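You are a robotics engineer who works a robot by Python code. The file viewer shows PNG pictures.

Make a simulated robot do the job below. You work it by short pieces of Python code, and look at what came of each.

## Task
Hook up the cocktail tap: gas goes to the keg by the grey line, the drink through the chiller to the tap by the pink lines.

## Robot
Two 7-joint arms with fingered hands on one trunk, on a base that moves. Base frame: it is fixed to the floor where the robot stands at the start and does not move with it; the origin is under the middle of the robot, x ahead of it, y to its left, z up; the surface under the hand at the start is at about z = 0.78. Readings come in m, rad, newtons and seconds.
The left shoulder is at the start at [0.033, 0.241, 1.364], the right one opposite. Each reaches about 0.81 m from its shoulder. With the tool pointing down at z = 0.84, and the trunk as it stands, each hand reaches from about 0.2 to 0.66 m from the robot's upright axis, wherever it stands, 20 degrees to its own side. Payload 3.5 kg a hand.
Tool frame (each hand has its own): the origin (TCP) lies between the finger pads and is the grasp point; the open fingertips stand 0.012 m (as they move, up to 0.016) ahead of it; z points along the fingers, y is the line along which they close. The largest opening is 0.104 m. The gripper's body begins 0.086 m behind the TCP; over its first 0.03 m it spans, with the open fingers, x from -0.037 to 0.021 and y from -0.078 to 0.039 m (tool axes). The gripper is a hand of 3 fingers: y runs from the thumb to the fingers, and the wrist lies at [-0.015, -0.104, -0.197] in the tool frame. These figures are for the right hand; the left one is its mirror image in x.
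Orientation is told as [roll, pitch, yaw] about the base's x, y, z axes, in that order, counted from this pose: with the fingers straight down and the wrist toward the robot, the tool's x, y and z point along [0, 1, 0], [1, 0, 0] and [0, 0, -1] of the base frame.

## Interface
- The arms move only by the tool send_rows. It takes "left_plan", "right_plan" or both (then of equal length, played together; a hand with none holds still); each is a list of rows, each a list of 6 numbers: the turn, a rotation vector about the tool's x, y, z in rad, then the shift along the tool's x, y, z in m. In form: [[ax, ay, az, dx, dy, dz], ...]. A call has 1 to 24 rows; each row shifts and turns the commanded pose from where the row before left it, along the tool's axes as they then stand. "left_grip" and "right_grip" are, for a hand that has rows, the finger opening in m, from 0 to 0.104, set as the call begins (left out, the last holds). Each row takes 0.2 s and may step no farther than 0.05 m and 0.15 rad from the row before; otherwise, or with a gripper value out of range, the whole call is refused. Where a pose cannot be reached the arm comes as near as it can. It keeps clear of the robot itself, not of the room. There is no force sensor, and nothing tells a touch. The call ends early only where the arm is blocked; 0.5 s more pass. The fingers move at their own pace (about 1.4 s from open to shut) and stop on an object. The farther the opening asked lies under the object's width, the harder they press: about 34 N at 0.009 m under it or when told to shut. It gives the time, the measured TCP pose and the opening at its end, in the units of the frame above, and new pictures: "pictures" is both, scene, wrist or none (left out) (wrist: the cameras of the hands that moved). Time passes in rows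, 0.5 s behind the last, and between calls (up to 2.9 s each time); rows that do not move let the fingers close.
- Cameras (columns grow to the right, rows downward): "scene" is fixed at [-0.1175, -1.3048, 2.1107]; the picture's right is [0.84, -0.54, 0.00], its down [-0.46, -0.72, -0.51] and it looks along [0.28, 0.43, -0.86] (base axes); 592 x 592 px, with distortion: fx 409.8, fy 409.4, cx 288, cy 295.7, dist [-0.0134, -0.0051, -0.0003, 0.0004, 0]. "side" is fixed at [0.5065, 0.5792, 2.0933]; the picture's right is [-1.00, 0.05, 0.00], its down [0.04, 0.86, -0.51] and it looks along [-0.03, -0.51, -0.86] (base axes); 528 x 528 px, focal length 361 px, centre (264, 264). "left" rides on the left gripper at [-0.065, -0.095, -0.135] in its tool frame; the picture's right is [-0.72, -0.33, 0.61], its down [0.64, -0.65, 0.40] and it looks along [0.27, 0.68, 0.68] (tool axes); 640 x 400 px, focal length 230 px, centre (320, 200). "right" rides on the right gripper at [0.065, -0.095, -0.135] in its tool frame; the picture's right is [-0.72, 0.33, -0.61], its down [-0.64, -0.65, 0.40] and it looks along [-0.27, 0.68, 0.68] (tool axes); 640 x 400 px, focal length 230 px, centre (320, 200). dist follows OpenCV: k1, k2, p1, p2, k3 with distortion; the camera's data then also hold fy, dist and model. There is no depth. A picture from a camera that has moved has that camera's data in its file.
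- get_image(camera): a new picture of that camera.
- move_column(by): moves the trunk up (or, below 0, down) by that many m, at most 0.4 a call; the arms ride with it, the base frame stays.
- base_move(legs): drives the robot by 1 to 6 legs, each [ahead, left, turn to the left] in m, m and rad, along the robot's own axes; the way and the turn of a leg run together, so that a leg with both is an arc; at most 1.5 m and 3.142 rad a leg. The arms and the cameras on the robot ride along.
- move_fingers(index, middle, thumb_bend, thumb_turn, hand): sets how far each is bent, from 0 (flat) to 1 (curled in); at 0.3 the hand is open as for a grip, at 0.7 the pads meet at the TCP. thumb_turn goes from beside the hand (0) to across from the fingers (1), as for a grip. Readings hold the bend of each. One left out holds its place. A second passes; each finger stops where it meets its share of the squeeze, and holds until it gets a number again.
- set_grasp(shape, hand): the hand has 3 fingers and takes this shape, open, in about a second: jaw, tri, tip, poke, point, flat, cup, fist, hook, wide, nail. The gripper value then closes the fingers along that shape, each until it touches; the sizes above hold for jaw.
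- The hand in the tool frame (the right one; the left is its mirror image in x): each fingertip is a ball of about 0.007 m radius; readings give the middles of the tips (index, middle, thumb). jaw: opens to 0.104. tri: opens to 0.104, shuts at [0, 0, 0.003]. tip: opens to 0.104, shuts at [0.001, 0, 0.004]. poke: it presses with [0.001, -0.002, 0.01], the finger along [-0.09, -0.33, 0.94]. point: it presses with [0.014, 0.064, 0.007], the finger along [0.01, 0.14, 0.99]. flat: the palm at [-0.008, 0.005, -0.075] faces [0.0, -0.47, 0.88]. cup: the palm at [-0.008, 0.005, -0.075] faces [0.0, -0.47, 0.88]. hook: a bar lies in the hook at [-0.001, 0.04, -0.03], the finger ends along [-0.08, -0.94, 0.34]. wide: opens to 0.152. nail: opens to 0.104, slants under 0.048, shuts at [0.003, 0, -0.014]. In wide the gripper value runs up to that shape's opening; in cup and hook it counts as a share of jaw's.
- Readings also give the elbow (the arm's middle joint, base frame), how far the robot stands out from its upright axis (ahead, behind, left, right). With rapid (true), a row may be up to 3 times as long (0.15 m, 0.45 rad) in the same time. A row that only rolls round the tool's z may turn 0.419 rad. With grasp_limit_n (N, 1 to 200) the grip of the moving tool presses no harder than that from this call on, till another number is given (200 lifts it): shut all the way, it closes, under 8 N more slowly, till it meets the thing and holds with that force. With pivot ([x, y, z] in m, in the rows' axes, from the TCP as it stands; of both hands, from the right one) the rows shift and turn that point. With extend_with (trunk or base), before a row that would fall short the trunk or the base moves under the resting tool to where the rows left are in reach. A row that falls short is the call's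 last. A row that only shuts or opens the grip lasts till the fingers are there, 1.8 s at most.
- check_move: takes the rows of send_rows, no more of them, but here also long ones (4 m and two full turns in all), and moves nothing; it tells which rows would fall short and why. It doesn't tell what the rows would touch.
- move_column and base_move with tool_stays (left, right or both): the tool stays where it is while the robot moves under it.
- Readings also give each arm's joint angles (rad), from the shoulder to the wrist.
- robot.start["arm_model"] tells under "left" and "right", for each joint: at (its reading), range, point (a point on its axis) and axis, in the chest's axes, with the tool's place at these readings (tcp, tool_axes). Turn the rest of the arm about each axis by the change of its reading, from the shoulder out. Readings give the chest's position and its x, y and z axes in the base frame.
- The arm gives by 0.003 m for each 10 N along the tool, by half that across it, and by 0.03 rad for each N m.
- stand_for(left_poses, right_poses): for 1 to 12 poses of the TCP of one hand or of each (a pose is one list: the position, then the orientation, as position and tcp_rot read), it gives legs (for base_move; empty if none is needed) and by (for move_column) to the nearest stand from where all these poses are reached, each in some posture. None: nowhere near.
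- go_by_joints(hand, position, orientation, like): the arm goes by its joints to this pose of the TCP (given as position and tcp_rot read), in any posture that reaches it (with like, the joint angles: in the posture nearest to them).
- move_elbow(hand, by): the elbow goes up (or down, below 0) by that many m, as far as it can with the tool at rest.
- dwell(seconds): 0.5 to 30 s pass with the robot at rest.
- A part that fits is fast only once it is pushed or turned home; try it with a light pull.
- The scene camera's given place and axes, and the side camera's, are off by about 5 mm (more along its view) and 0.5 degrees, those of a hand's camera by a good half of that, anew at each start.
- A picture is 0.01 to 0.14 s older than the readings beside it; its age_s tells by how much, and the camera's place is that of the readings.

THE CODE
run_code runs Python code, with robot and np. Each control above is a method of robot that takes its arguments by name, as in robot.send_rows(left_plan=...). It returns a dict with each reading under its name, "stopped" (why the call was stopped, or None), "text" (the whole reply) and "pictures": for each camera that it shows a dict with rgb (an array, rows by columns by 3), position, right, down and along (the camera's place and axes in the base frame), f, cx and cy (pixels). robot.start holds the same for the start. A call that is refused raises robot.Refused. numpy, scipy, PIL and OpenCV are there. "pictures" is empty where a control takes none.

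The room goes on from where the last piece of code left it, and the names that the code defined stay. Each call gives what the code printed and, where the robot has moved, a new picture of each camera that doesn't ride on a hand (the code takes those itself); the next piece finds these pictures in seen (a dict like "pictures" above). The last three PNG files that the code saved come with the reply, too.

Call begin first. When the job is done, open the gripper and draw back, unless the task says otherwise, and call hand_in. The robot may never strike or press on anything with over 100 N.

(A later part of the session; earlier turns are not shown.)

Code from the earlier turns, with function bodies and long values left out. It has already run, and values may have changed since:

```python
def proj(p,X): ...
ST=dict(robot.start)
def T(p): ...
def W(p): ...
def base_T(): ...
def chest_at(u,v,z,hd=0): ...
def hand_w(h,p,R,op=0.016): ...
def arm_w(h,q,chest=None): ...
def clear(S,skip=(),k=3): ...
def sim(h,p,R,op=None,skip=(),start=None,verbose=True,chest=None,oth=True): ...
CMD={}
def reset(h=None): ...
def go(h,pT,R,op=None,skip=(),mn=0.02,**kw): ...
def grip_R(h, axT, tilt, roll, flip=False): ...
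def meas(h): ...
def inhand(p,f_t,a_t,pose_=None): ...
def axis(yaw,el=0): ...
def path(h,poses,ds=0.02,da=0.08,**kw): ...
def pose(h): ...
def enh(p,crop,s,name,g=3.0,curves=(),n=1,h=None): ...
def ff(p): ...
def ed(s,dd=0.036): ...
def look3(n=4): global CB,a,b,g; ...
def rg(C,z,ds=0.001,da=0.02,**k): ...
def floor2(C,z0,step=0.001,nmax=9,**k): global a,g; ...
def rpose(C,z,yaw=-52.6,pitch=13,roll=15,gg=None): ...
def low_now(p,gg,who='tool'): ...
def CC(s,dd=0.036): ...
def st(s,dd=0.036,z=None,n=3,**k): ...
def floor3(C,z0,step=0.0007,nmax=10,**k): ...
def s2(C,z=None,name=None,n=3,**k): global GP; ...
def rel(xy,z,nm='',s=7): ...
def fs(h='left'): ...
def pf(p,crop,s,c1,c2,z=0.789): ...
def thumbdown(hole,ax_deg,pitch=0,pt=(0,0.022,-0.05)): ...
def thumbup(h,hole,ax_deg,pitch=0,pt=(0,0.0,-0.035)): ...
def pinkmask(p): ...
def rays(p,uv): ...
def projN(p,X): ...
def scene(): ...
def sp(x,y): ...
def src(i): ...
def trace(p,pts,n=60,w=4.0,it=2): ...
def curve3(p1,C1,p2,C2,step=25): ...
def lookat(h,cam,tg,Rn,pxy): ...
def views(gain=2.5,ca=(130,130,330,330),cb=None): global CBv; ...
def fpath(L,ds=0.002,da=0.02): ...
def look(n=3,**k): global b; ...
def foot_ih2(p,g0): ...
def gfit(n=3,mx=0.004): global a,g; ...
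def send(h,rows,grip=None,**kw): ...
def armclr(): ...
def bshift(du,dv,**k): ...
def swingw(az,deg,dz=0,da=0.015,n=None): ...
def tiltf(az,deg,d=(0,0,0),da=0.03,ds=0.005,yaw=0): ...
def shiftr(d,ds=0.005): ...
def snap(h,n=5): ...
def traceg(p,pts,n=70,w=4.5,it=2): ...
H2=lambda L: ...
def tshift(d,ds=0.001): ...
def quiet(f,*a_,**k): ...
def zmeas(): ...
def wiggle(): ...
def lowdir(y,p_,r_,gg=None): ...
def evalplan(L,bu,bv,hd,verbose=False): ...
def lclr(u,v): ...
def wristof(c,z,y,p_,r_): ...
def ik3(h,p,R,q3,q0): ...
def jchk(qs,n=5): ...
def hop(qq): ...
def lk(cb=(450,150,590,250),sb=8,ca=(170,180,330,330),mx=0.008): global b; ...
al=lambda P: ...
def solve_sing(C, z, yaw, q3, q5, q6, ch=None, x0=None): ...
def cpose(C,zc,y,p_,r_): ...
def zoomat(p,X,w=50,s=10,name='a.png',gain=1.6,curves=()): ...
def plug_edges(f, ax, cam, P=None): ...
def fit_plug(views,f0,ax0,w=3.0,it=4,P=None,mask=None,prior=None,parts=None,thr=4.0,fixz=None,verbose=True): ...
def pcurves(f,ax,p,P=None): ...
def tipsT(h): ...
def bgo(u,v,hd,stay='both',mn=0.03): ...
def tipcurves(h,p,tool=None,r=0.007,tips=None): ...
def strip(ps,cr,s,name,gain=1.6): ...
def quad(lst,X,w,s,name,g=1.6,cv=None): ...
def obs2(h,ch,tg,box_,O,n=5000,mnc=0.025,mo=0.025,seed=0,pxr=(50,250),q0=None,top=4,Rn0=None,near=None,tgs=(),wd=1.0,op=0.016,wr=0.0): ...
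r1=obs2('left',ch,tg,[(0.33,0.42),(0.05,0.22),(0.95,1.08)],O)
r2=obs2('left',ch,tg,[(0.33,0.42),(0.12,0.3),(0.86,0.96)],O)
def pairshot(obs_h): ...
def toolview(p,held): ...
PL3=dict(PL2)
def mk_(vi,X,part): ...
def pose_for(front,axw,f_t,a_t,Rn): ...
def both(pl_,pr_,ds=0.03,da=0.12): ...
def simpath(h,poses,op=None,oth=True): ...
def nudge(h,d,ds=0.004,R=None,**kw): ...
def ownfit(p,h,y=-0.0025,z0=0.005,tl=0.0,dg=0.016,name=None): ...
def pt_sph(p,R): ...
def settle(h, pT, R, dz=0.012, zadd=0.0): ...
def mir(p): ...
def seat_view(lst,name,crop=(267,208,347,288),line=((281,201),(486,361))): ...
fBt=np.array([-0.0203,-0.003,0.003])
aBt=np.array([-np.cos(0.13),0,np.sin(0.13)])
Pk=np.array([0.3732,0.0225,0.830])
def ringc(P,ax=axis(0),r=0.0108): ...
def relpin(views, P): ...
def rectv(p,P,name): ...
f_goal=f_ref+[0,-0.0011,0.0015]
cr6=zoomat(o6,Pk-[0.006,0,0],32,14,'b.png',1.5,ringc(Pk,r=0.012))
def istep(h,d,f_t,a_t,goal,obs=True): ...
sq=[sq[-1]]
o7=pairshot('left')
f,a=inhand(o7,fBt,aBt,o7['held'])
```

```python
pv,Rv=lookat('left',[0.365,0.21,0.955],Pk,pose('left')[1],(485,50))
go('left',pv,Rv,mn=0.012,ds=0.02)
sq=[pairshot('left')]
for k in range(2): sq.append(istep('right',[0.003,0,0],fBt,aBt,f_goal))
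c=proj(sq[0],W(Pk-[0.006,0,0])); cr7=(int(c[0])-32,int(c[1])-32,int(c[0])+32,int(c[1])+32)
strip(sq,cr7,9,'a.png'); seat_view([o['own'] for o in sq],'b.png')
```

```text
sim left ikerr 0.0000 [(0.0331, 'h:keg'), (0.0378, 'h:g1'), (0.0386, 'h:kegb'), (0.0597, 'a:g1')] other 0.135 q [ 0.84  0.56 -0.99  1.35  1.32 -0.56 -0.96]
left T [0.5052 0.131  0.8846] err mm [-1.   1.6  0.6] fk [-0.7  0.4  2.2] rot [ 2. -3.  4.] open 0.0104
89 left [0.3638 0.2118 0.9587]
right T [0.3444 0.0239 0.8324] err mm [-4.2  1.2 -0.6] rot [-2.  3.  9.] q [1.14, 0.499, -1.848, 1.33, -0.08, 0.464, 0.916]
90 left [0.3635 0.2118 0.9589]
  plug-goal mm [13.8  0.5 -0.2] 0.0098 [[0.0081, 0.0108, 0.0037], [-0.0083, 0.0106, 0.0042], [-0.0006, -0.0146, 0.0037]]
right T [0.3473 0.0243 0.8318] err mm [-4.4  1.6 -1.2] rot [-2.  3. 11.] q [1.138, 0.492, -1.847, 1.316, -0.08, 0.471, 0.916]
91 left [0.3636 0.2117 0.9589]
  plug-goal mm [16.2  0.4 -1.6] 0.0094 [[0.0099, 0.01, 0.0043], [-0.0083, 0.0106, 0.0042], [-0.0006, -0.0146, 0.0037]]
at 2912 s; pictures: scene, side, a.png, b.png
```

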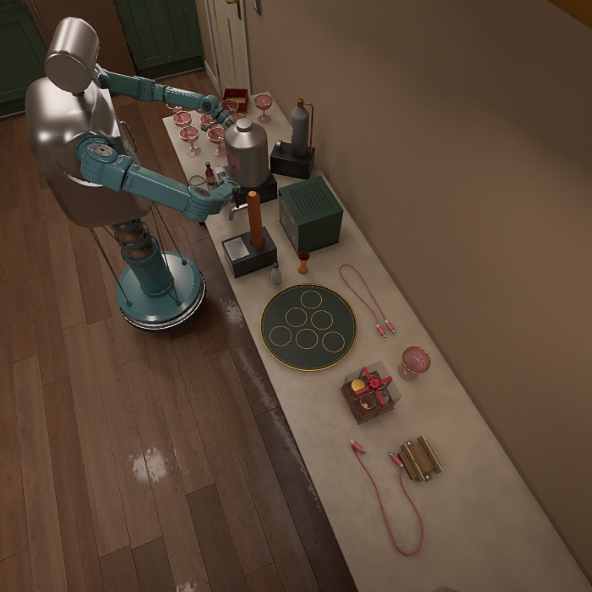

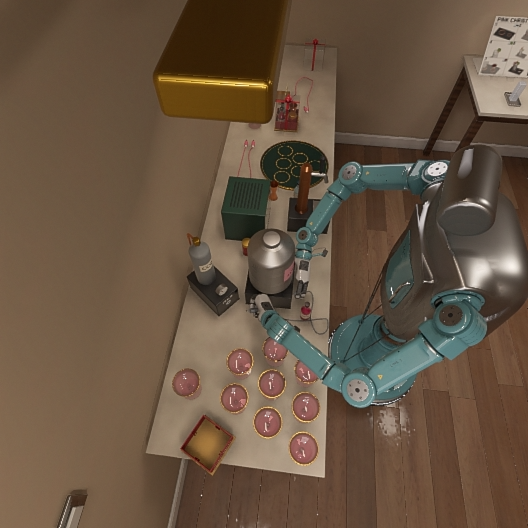

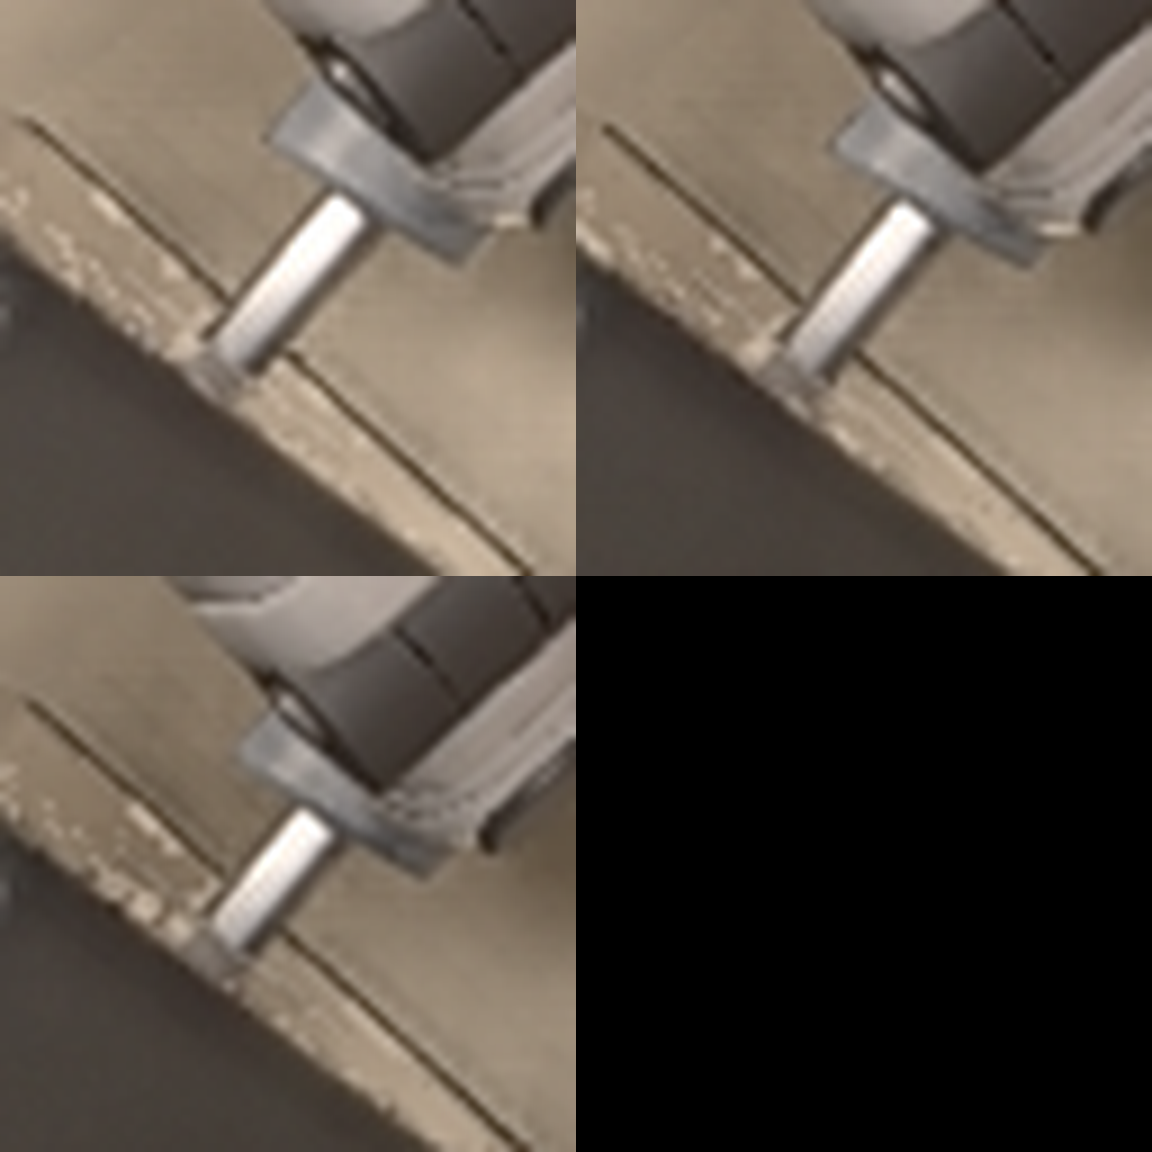

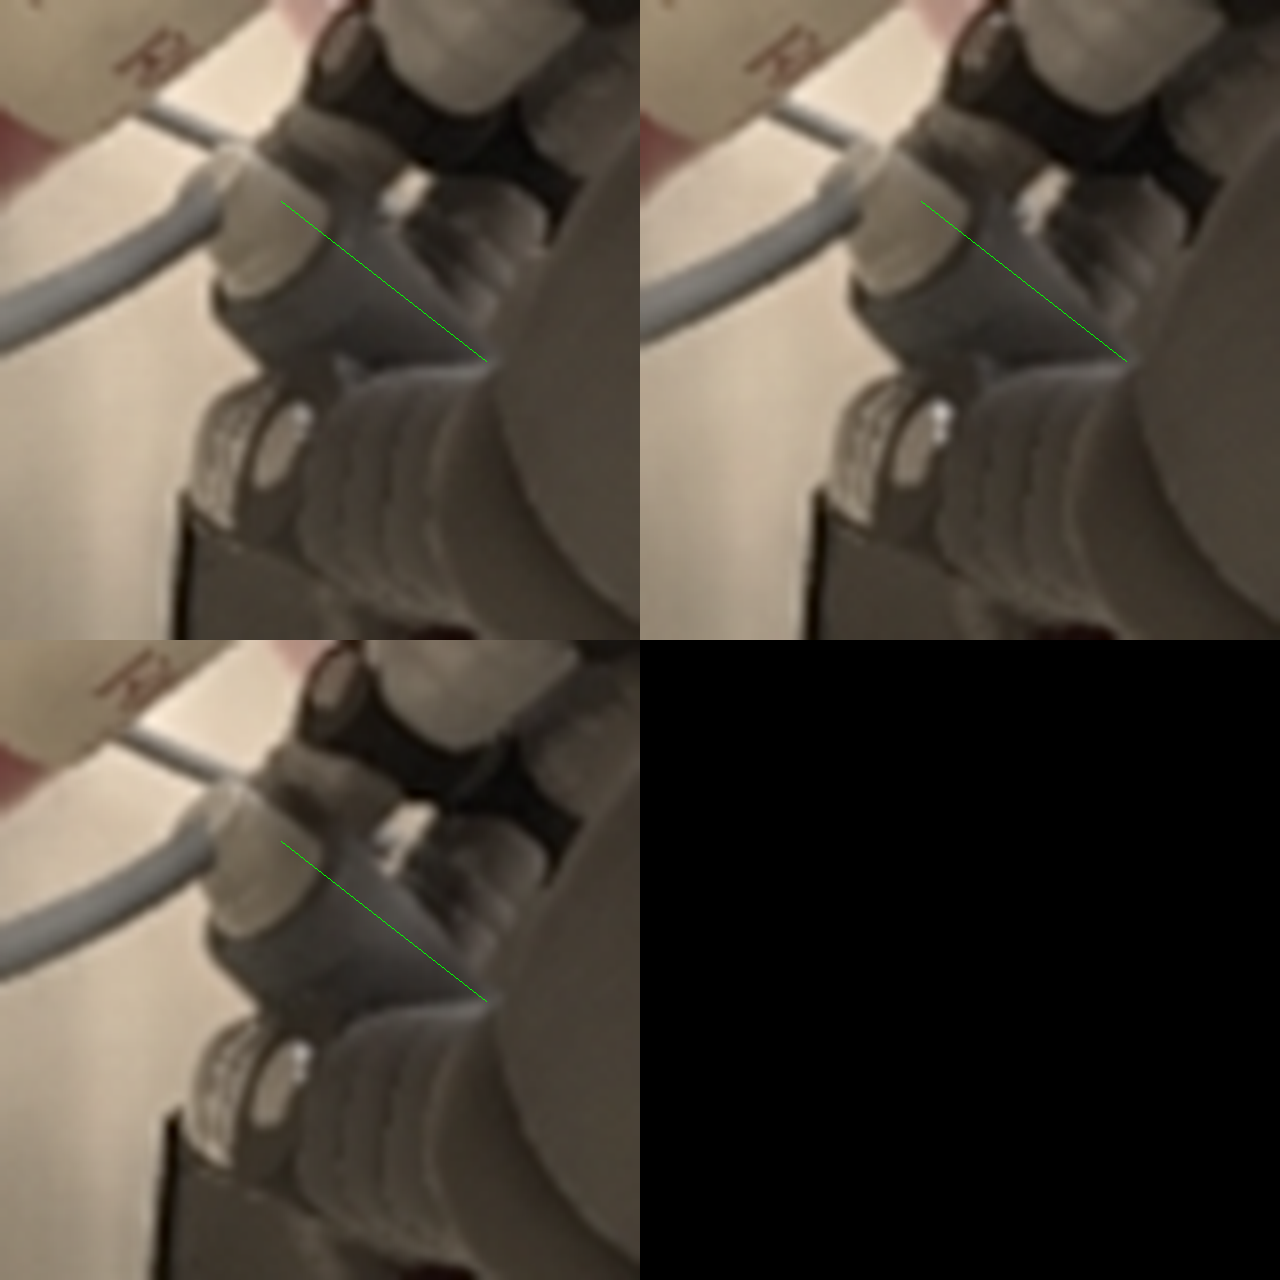

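```python
sq=[sq[-1]]
send('right',[[0]*6],grip=0.0,grasp_limit_n=15)
for k in range(2): sq.append(istep('right',[0.003,0,0.0004],fBt,aBt,f_goal))
strip(sq,cr7,9,'a.png'); seat_view([o['own'] for o in sq],'b.png')
```

```text
right T [0.3494 0.0243 0.8323] err mm [-5.3  1.5 -1.1] rot [-2.  3. 11.] q [1.141, 0.483, -1.85, 1.3, -0.08, 0.482, 0.922]
92 left [0.3634 0.2118 0.959 ]
  plug-goal mm [18.2  1.3 -0.9] 0.0099 [[0.0072, 0.0101, 0.004], [-0.0088, 0.0106, 0.0033], [-0.0006, -0.0146, 0.0037]]
right T [0.3507 0.0242 0.8319] err mm [-7.   1.5 -1.9] rot [-3.  5. 13.] q [1.141, 0.478, -1.85, 1.29, -0.079, 0.489, 0.923]
93 left [0.3645 0.2112 0.958 ]
  plug-goal mm [18.9  1.  -1.6] 0.0087 [[0.0072, 0.0101, 0.004], [-0.0082, 0.0106, 0.004], [0.0014, -0.0153, 0.0023]]
at 2916 s; pictures: scene, side, a.png, b.png
```

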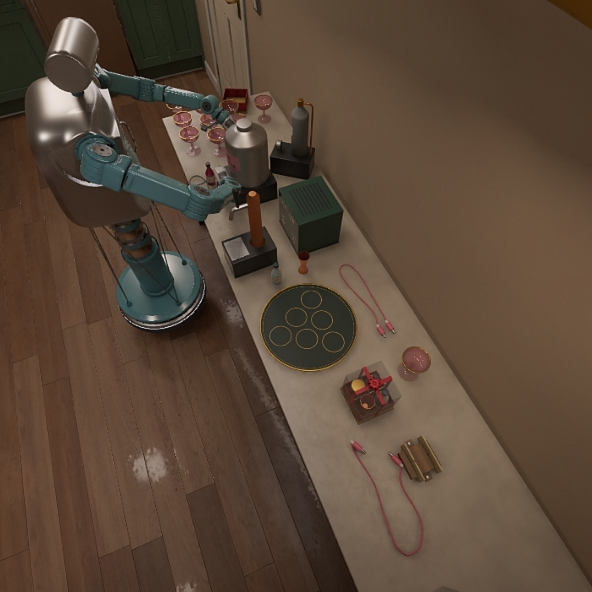

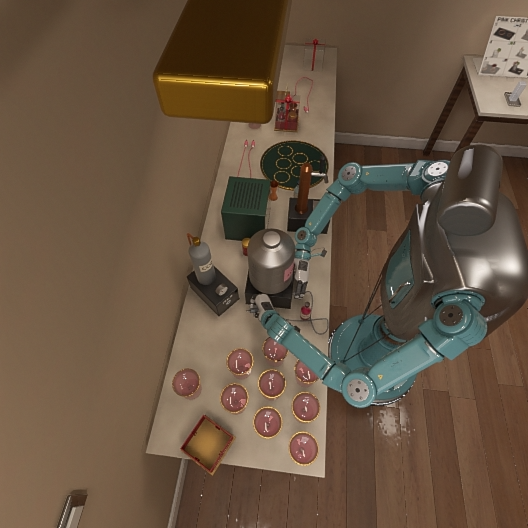

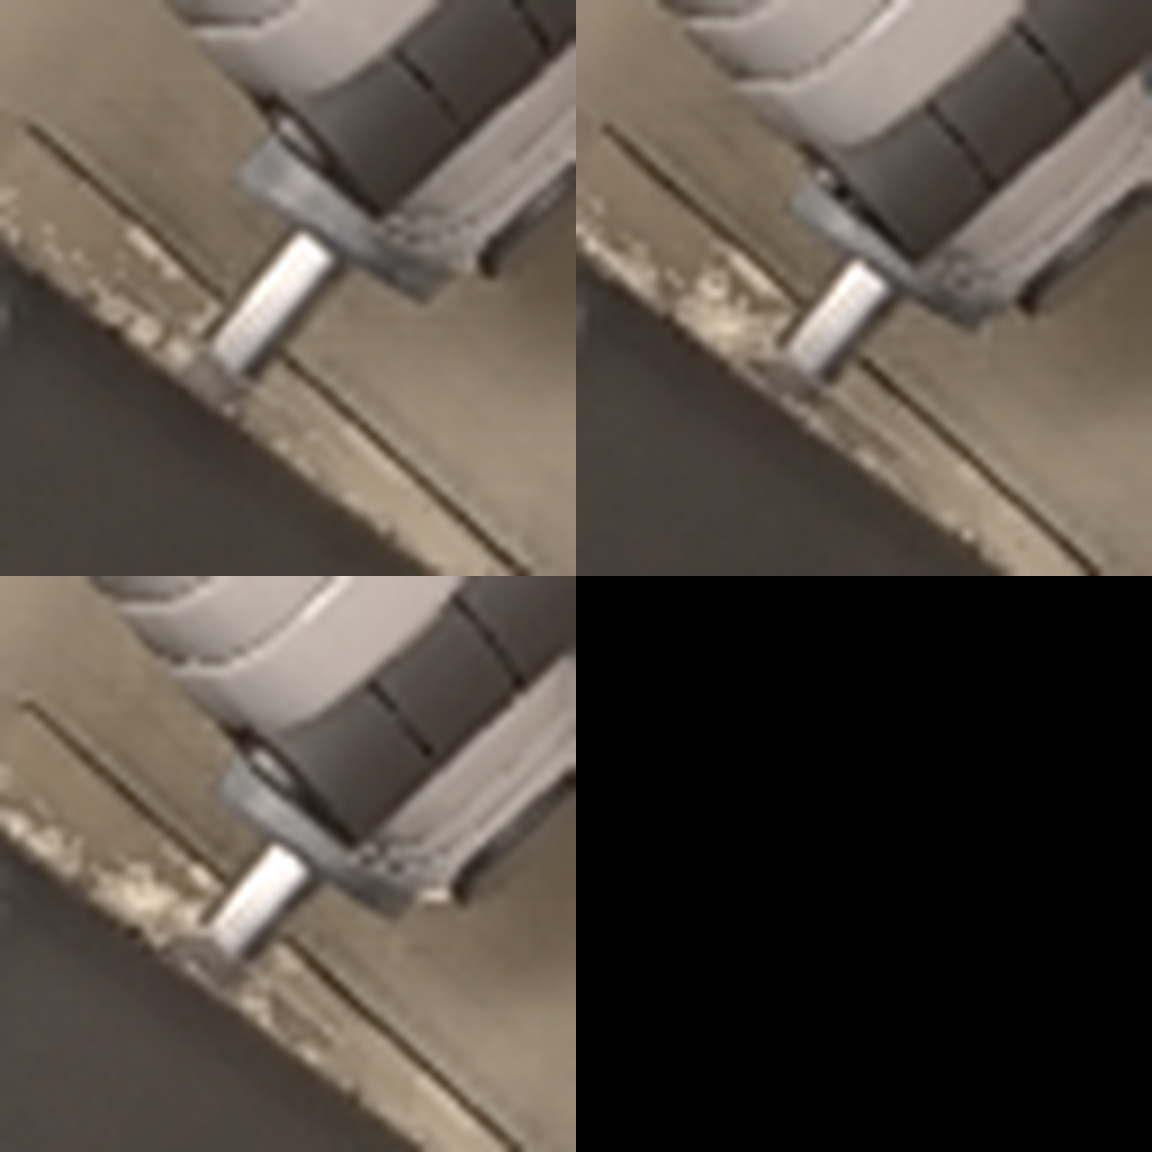

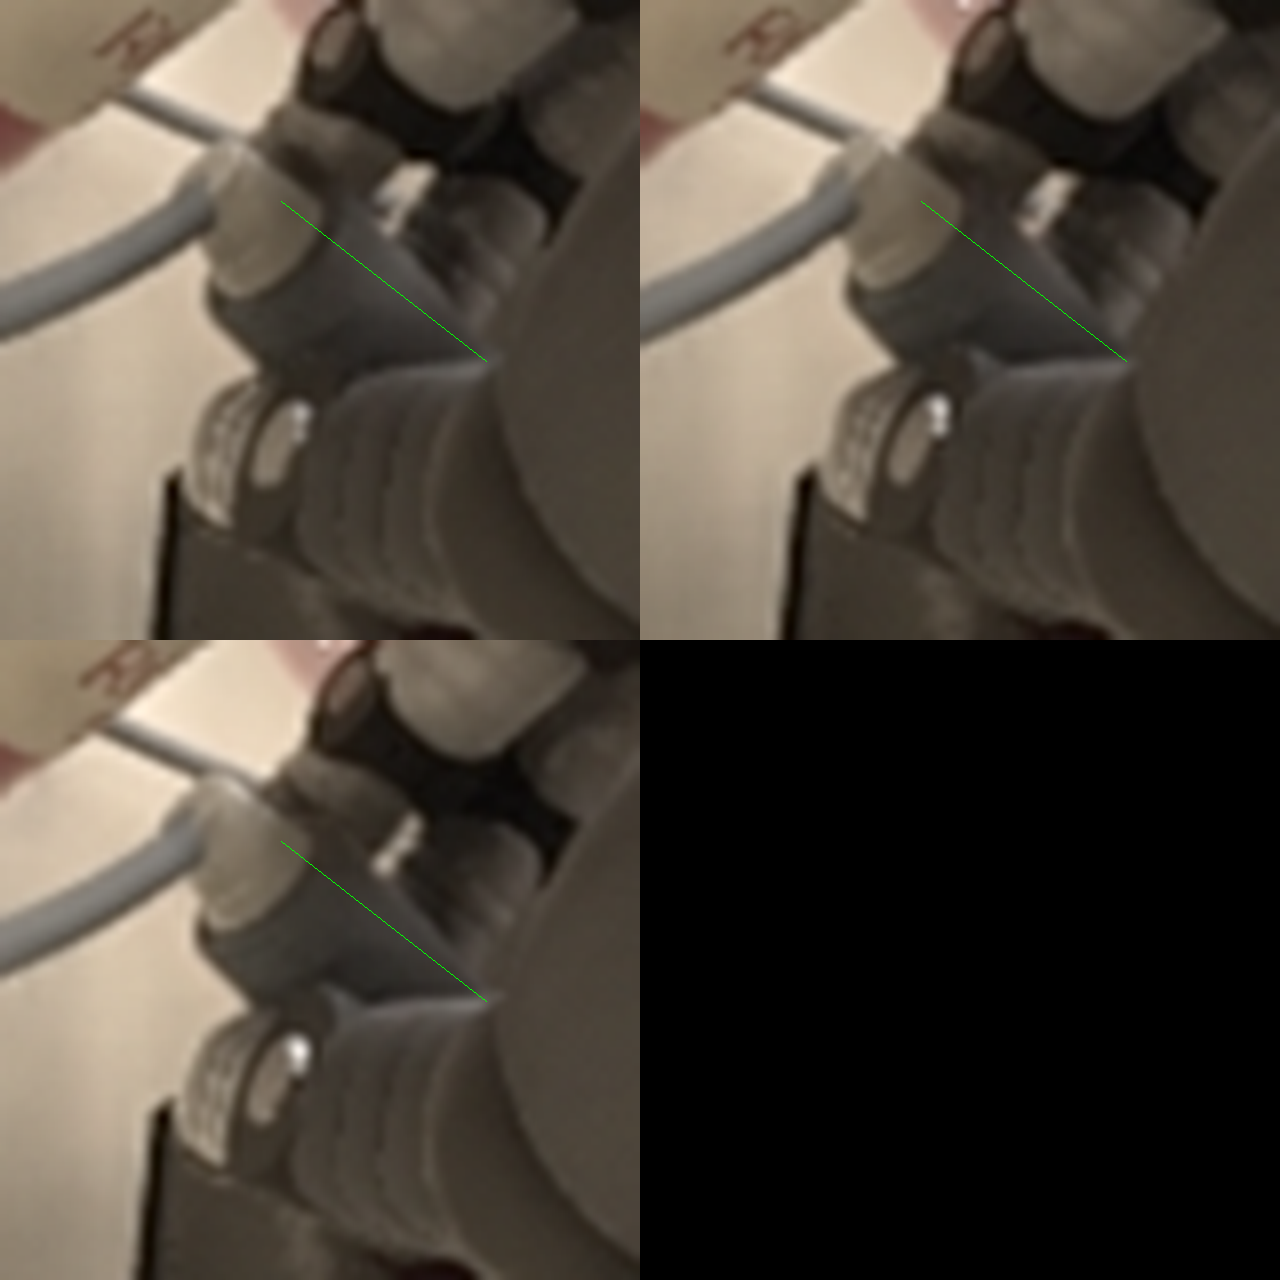

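```python
sq=[sq[-1]]
sq.append(istep('right',[0,-0.0005,0.0018],fBt,aBt,f_goal))
p0=T(CMD['right'][0]); Rr=CMD['right'][1]
path('right',[(p0+d,Rr) for d in ([0,0.0015,0],[0,0,0.0015],[0,-0.0015,0],[0,0,-0.0015],[0,0.001,0],[0,0,0.001],[0,-0.001,0],[0,0,0])],ds=0.003)
sq.append(pairshot('left')); f,a=inhand(sq[-1],fBt,aBt,sq[-1]['held']); print(((f-f_goal)*1000).round(1)); fs('right')
strip(sq,cr7,9,'a.png'); seat_view([o['own'] for o in sq],'b.png'); enh(sq[-1]['own'],(0,0,640,400),2,'c.png',g=1.8)
```

```text
right T [0.3499 0.0248 0.8316] err mm [-7.8  2.5 -4. ] rot [-2.  5. 10.] q [1.143, 0.482, -1.85, 1.293, -0.079, 0.487, 0.925]
94 left [0.3647 0.2113 0.9579]
  plug-goal mm [18.8  0.6 -1.5] 0.0084 [[0.0092, 0.0092, 0.0041], [-0.0082, 0.0106, 0.004], [0.0004, -0.0143, 0.003]]
right T [0.3502 0.0246 0.8318] err mm [-7.5  2.4 -3.8] rot [-4.  5. 10.] q [1.145, 0.482, -1.85, 1.292, -0.08, 0.487, 0.927]
95 left [0.3646 0.2112 0.9579]
[19.5  0.9 -1.5]
tri 0.0083 [0.67, 0.67, 0.65, 1.0] [[0.0092, 0.0092, 0.0041], [-0.0082, 0.0106, 0.004], [0.0004, -0.0143, 0.003]]
at 2920 s; pictures: scene, side, a.png, b.png, c.png
```

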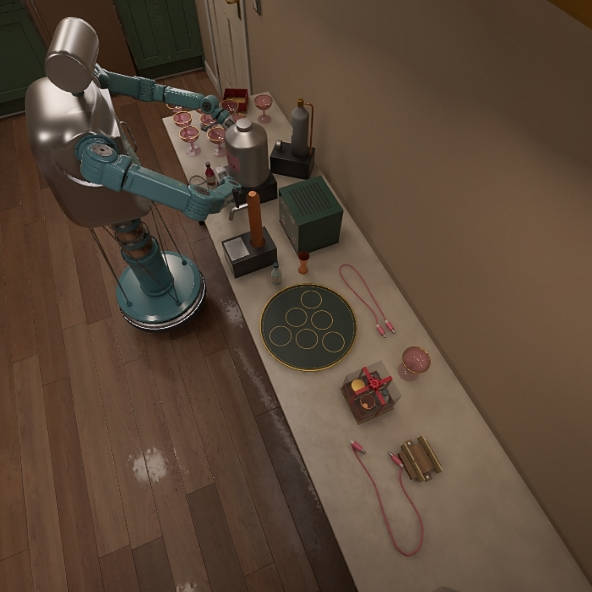

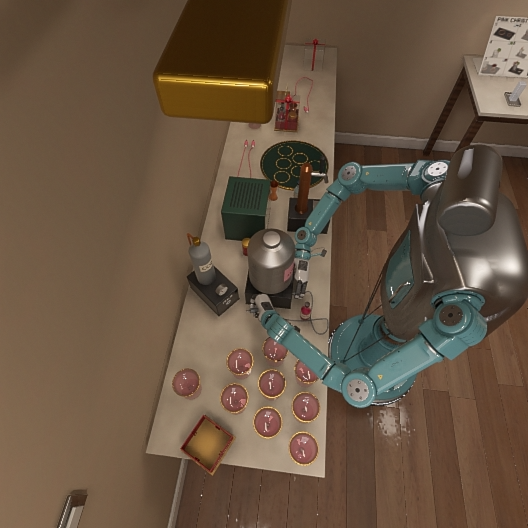

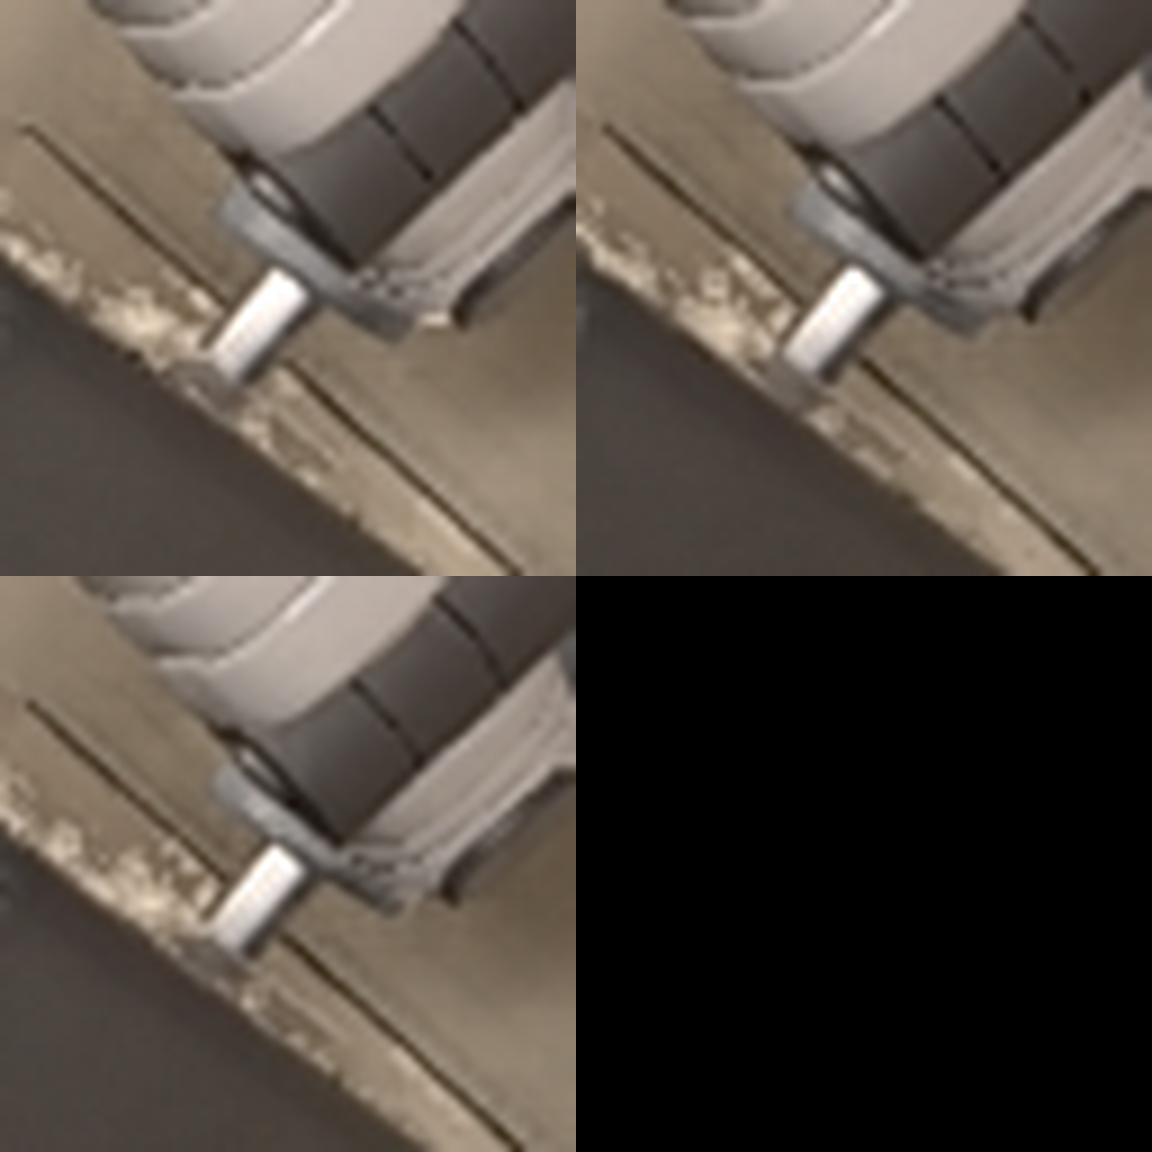

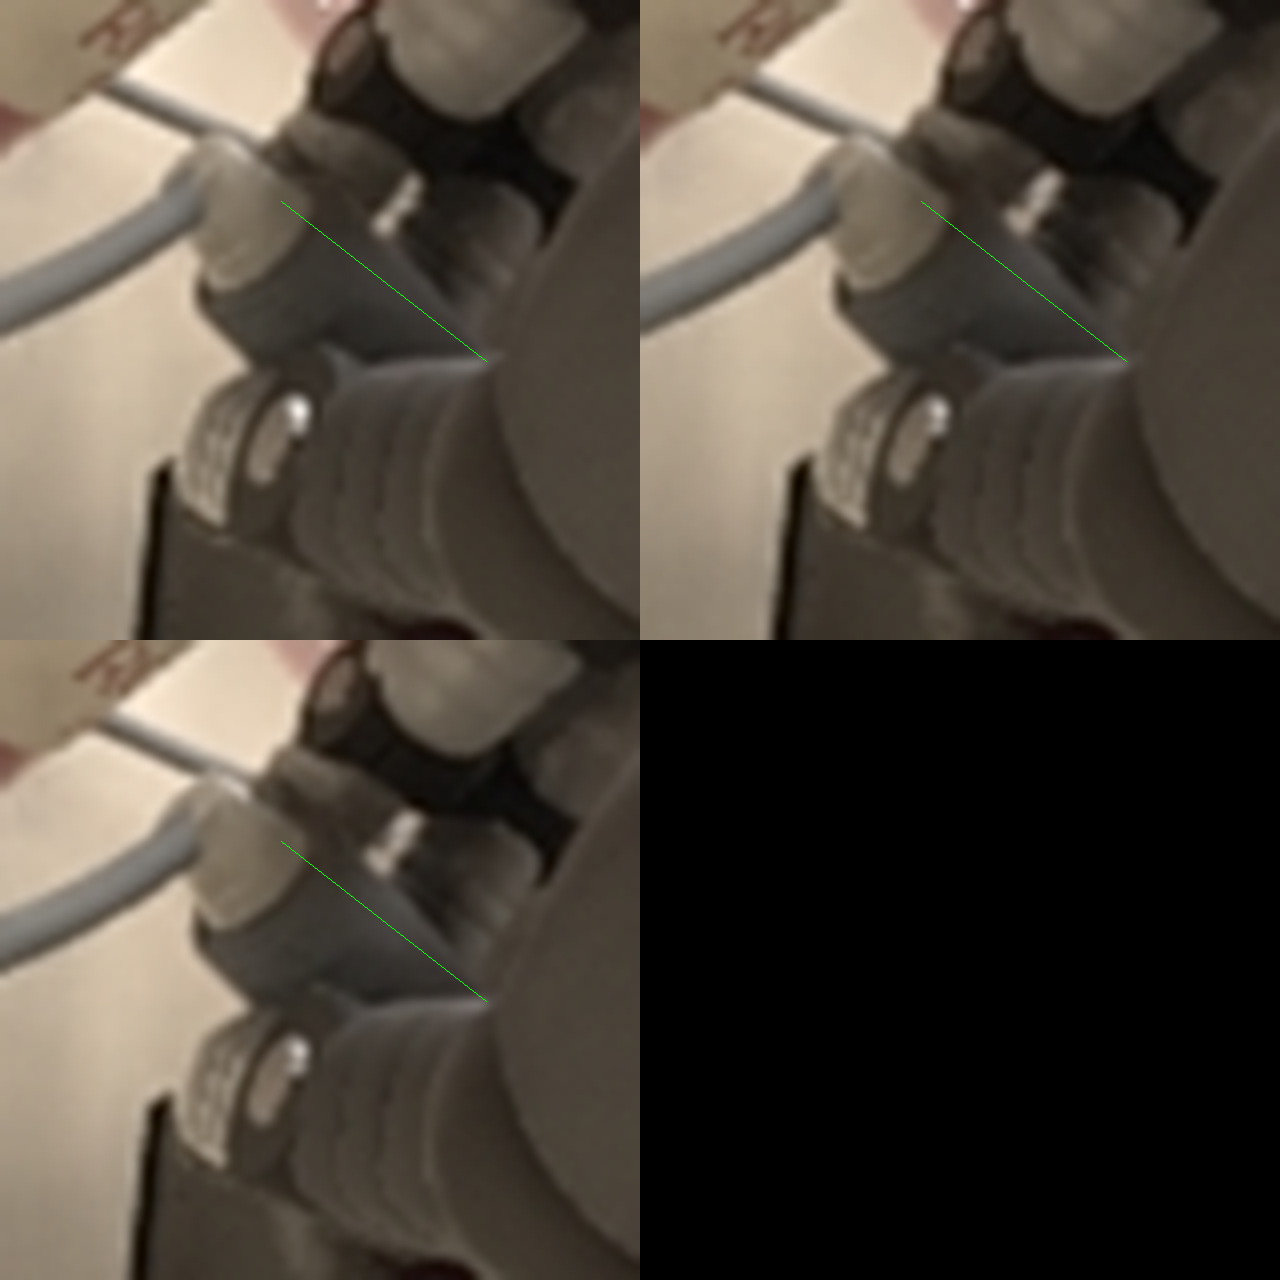

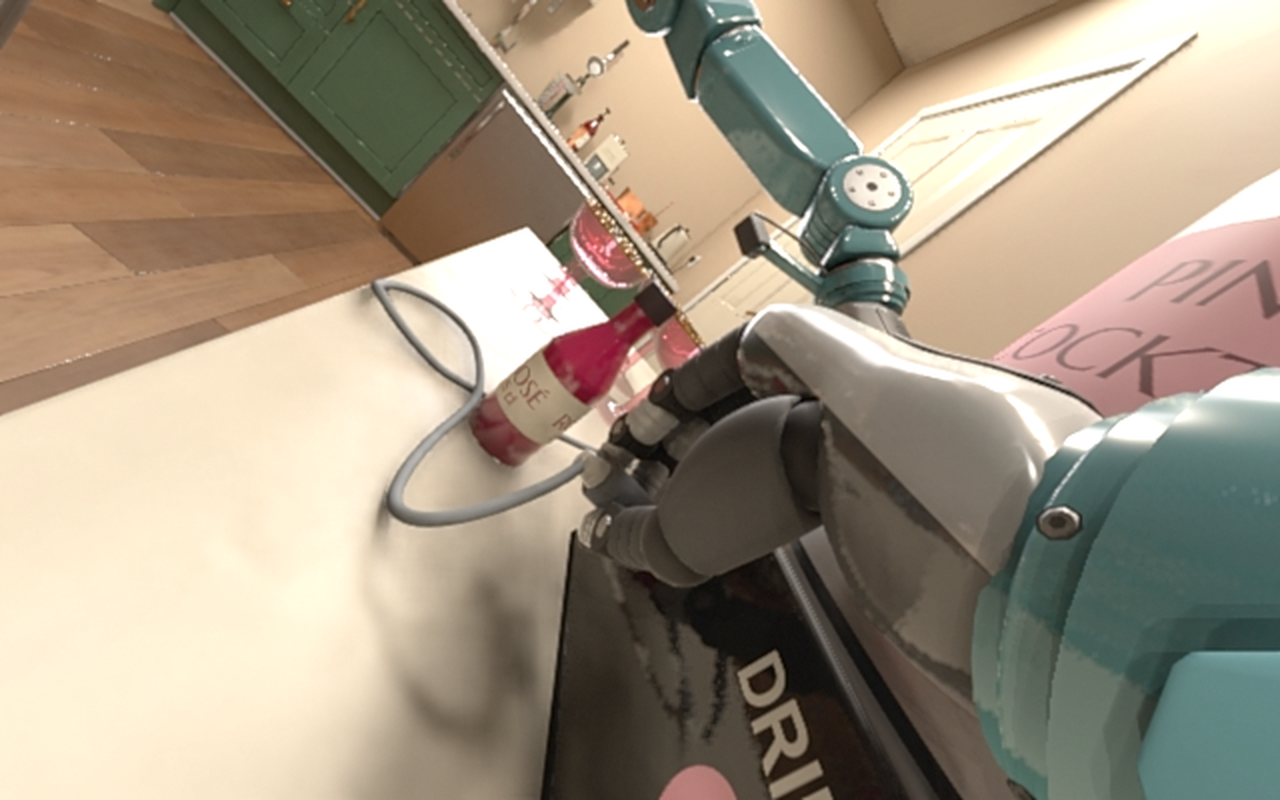

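```python
nudge('right',[-0.0062,0.0012,-0.0028],grip=0.0,grasp_limit_n=6)
o=pairshot('left'); f,a=inhand(o,fBt,aBt,o['held']); print(((f-f_goal)*1000).round(1))
print(clear(hand_w('right',*pose('right'),0.016),k=3),clear(arm_w('right',ST['right_joint angles']),k=3))
ch=(np.array(ST['chest position']),) 
ch=chest_at(*base_T()[0],ST['chest position'][2],np.degrees(base_T()[1]))
rr=obs2('left',ch,np.array([0.378,-0.01,0.875]),[(0.36,0.385),(0.18,0.3),(0.93,1.08)],np.zeros((1,4)),n=3000,Rn0=pose('left')[1],wr=0.1,pxr=(60,200))
enh(o,cr7,9,'a.png',g=1.5)
```

```text
right T [0.3494 0.0248 0.8312] err mm [-2.1  1.3 -1.6] rot [-4. -0.  4.] q [1.138, 0.487, -1.845, 1.306, -0.08, 0.473, 0.918]
96 left [0.3654 0.2113 0.9575]
[19.1  0.7 -1.9]
[(0.0034, 'kegb'), (0.0036, 'keg'), (0.0213, 'bottle')] [(0.0163, 'kegb'), (0.0183, 'keg'), (0.0213, 'spout')]
0.263 cam [0.367 0.219 1.004] tcp [0.5081 0.1292 0.9447] [ 23. -20. -75.] [482.  54.] [ 0.88  0.64 -0.94  1.5   1.39 -0.59 -0.93] (0.0347, 'keg')
0.251 cam [0.366 0.224 0.966] tcp [0.4949 0.1313 0.8871] [ 11. -21. -70.] [444.  60.] [ 0.81  0.56 -0.88  1.3   1.59 -0.67 -1.08] (0.0384, 'keg')
0.223 cam [0.365 0.196 0.959] tcp [0.4857 0.1198 0.8533] [ -5. -17. -54.] [476.  65.] [ 0.81  0.5  -0.93  1.2   1.53 -0.66 -0.76] (0.026, 'kegb')
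0.253 cam [0.365 0.192 1.028] tcp [0.4997 0.1279 0.9314] [ 13. -11. -64.] [485.  66.] [ 0.94  0.59 -0.98  1.49  1.15 -0.79 -0.51] (0.0305, 'keg')
[2679, 894, 894, 4, 0]
at 2921 s; pictures: scene, side, a.png
```

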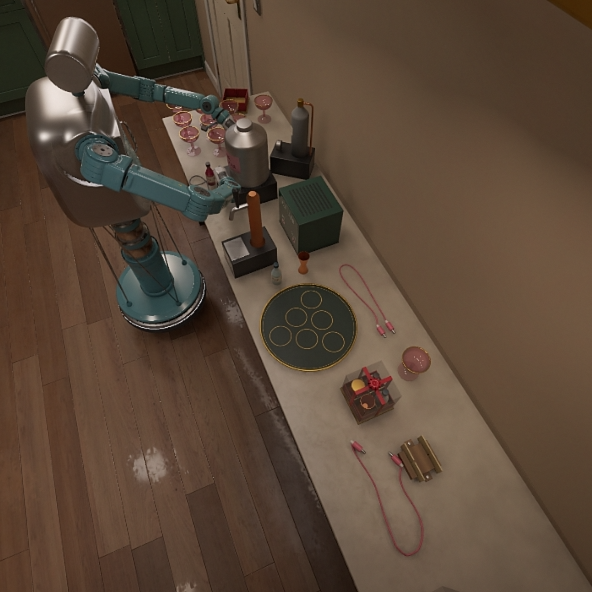

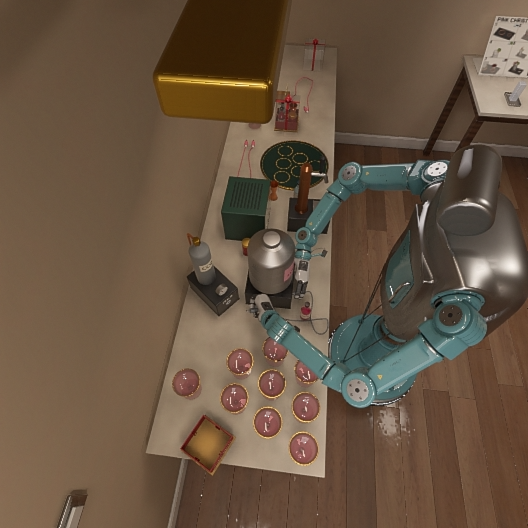

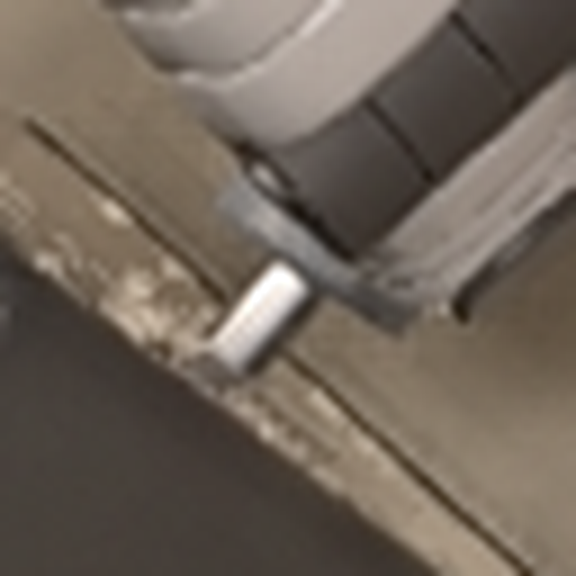

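```python
pv,Rv=lookat('left',[0.372,0.22,0.975],np.array([0.378,-0.02,0.89]),pose('left')[1],(440,110))
go('left',pv,Rv,mn=0.012,ds=0.02)
o=snap('left'); enh(o,(330,0,640,260),4,'a.png',g=1.5)
```

```text
sim left ikerr 0.0001 [(0.0094, 'h:keg'), (0.0403, 'h:kegb'), (0.0424, 'h:kegn'), (0.0478, 'h:g1')] other 0.121 q [ 0.79  0.47 -0.75  1.23  1.81 -0.82 -1.44]
Traceback (most recent call last):
  File "code581", line 2, in <module>
    go('left',pv,Rv,mn=0.012,ds=0.02)
    ~~^^^^^^^^^^^^^^^^^^^^^^^^^^^^^^^
  File "code18", line 18, in go
    if E>0.004 or c<mn or po<0.015: raise RuntimeError('unsafe')
                                    ^^^^^^^^^^^^^^^^^^^^^^^^^^^^
RuntimeError: unsafe
at 2921 s; pictures: none, as the robot has not moved
```

```python
pv,Rv=rr[1][0],rr[1][1]
go('left',pv,Rv,mn=0.012,ds=0.02)
o=snap('left'); enh(o,(360,0,560,160),6,'a.png',g=1.5)
```

```text
sim left ikerr 0.0000 [(0.0366, 'h:keg'), (0.0393, 'h:g1'), (0.0427, 'h:kegb'), (0.0597, 'a:g1')] other 0.132 q [ 0.82  0.55 -0.89  1.27  1.61 -0.67 -1.1 ]
left T [0.4934 0.1319 0.8886] err mm [-1.5  0.6  1.5] fk [-0.9  0.3  0.5] rot [-3.  0.  1.] open 0.0104
97 left [0.3662 0.2249 0.9679]
at 2923 s; pictures: scene, side, a.png
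```

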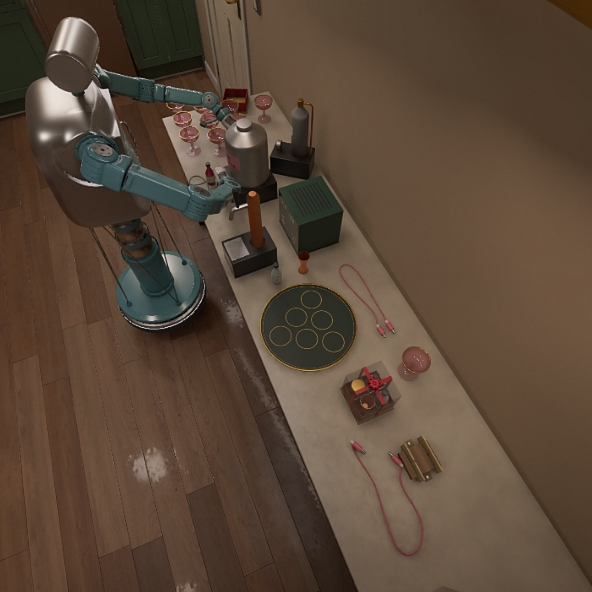

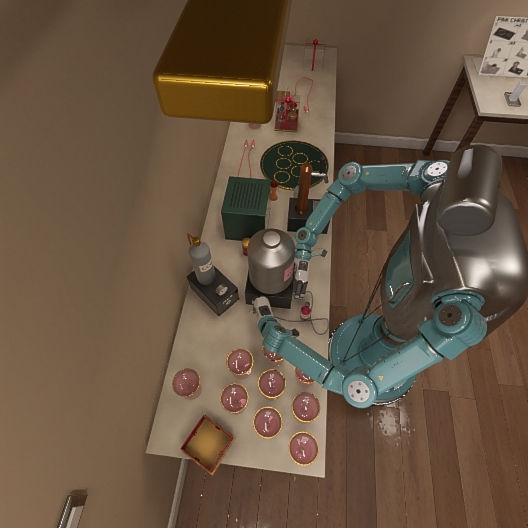

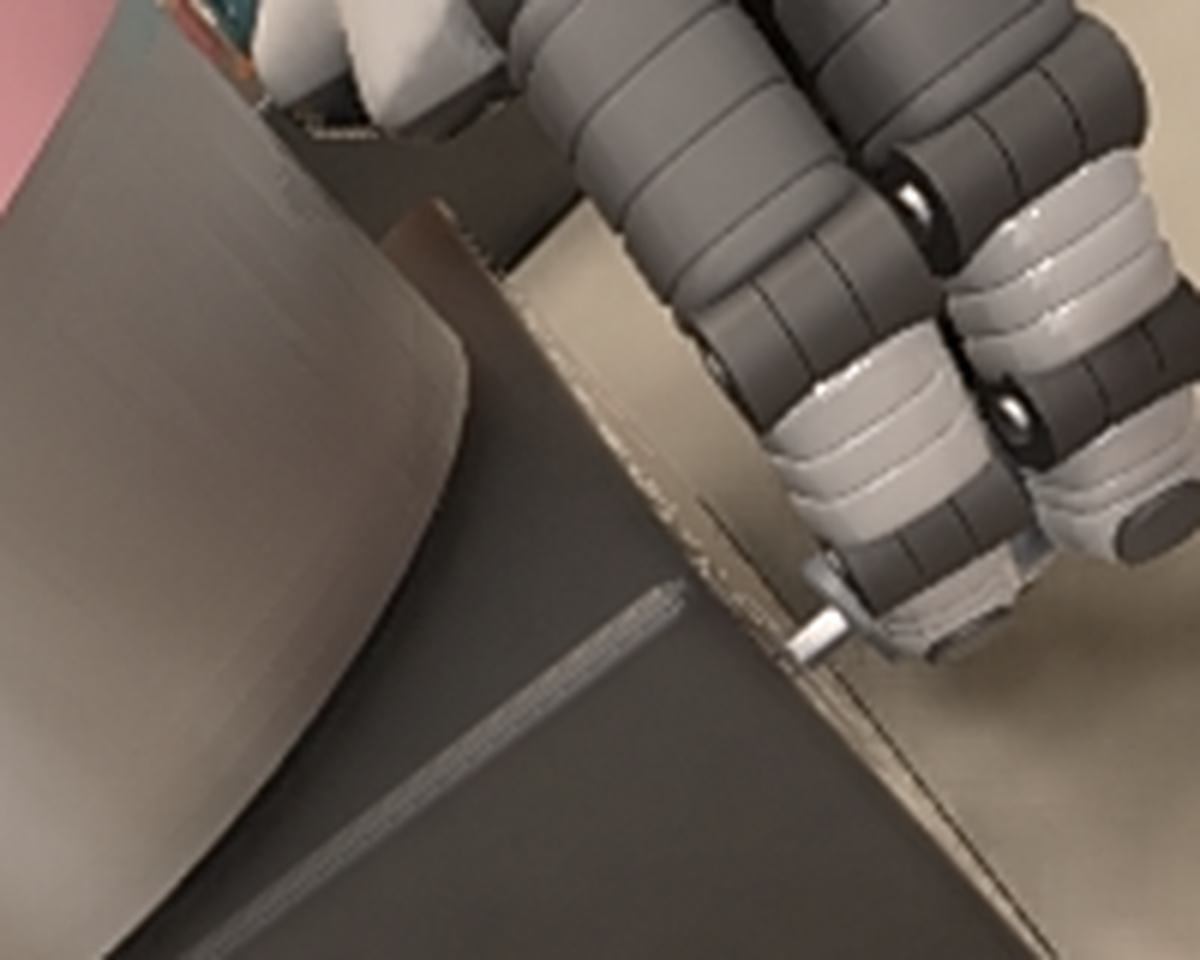

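```python
send('right',[[0]*6],grip=0.026); fs('right')
s1=snap('left')
Rk2=grip_R('right',axis(0),17,30); cB=np.array([0,-0.002,0.003])
Fk=np.array([0.3732-0.0055,0.0225,0.8297])
pk2=Fk-0.019*axis(0)-T(Rk2@cB); print(pk2,T(pose('right')[0]))
print(sim('right',W(pk2),Rk2)); print(sim('right',W(pk2+[0.006,0,0]),Rk2))
reset('right'); path('right',[(pk2,Rk2)],ds=0.002,da=0.04)
t,Rm=meas('right'); print('err',((T(t)-pk2)*1000).round(1))
s2=pairshot('left')
strip([s1,s2],(450,50,570,170),5,'a.png'); enh(s2['own'],(257,198,357,298),7,'b.png',g=1.9,curves=pcurves(Fk,axis(0),s2['own'],PL3))
```

```text
tri 0.0235 [0.6, 0.6, 0.61, 1.0] [[0.0086, 0.0204, 0.0042], [-0.0073, 0.0203, 0.0042], [-0.0001, -0.0218, 0.0028]]
98 left [0.3665 0.2249 0.9678]
[0.3478 0.0228 0.8332] [0.353  0.0236 0.8328]
sim right ikerr 0.0000 [(0.0046, 'h:kegb'), (0.0133, 'h:keg'), (0.016, 'h:bottle'), (0.0238, 'a:kegb')] other 0.133 q [ 1.01  0.57 -1.7   1.46 -0.12  0.28  0.75]
(np.float64(1.7416567398770916e-05), 0.0046, 0.13316851654045112, array([ 1.0104,  0.5727, -1.7027,  1.4648, -0.1196,  0.279 ,  0.7499]))
sim right ikerr 0.0000 [(0.0011, 'h:kegb'), (0.0103, 'h:keg'), (0.0187, 'h:bottle'), (0.0221, 'a:kegb')] other 0.131 q [ 1.02  0.56 -1.71  1.44 -0.12  0.29  0.75]
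(np.float64(1.5914682472174325e-05), 0.0011, 0.13057375807350183, array([ 1.0194,  0.561 , -1.7054,  1.4386, -0.1153,  0.2949,  0.7546]))
right T [0.3464 0.0213 0.8338] err mm [-1.4 -1.5  0.6] rot [-1.  1.  4.] q [1.016, 0.574, -1.71, 1.463, -0.11, 0.286, 0.745]
err [-1.1 -1.2  0.3]
99 left [0.3666 0.2249 0.9678]
at 2926 s; pictures: scene, side, a.png, b.png
```

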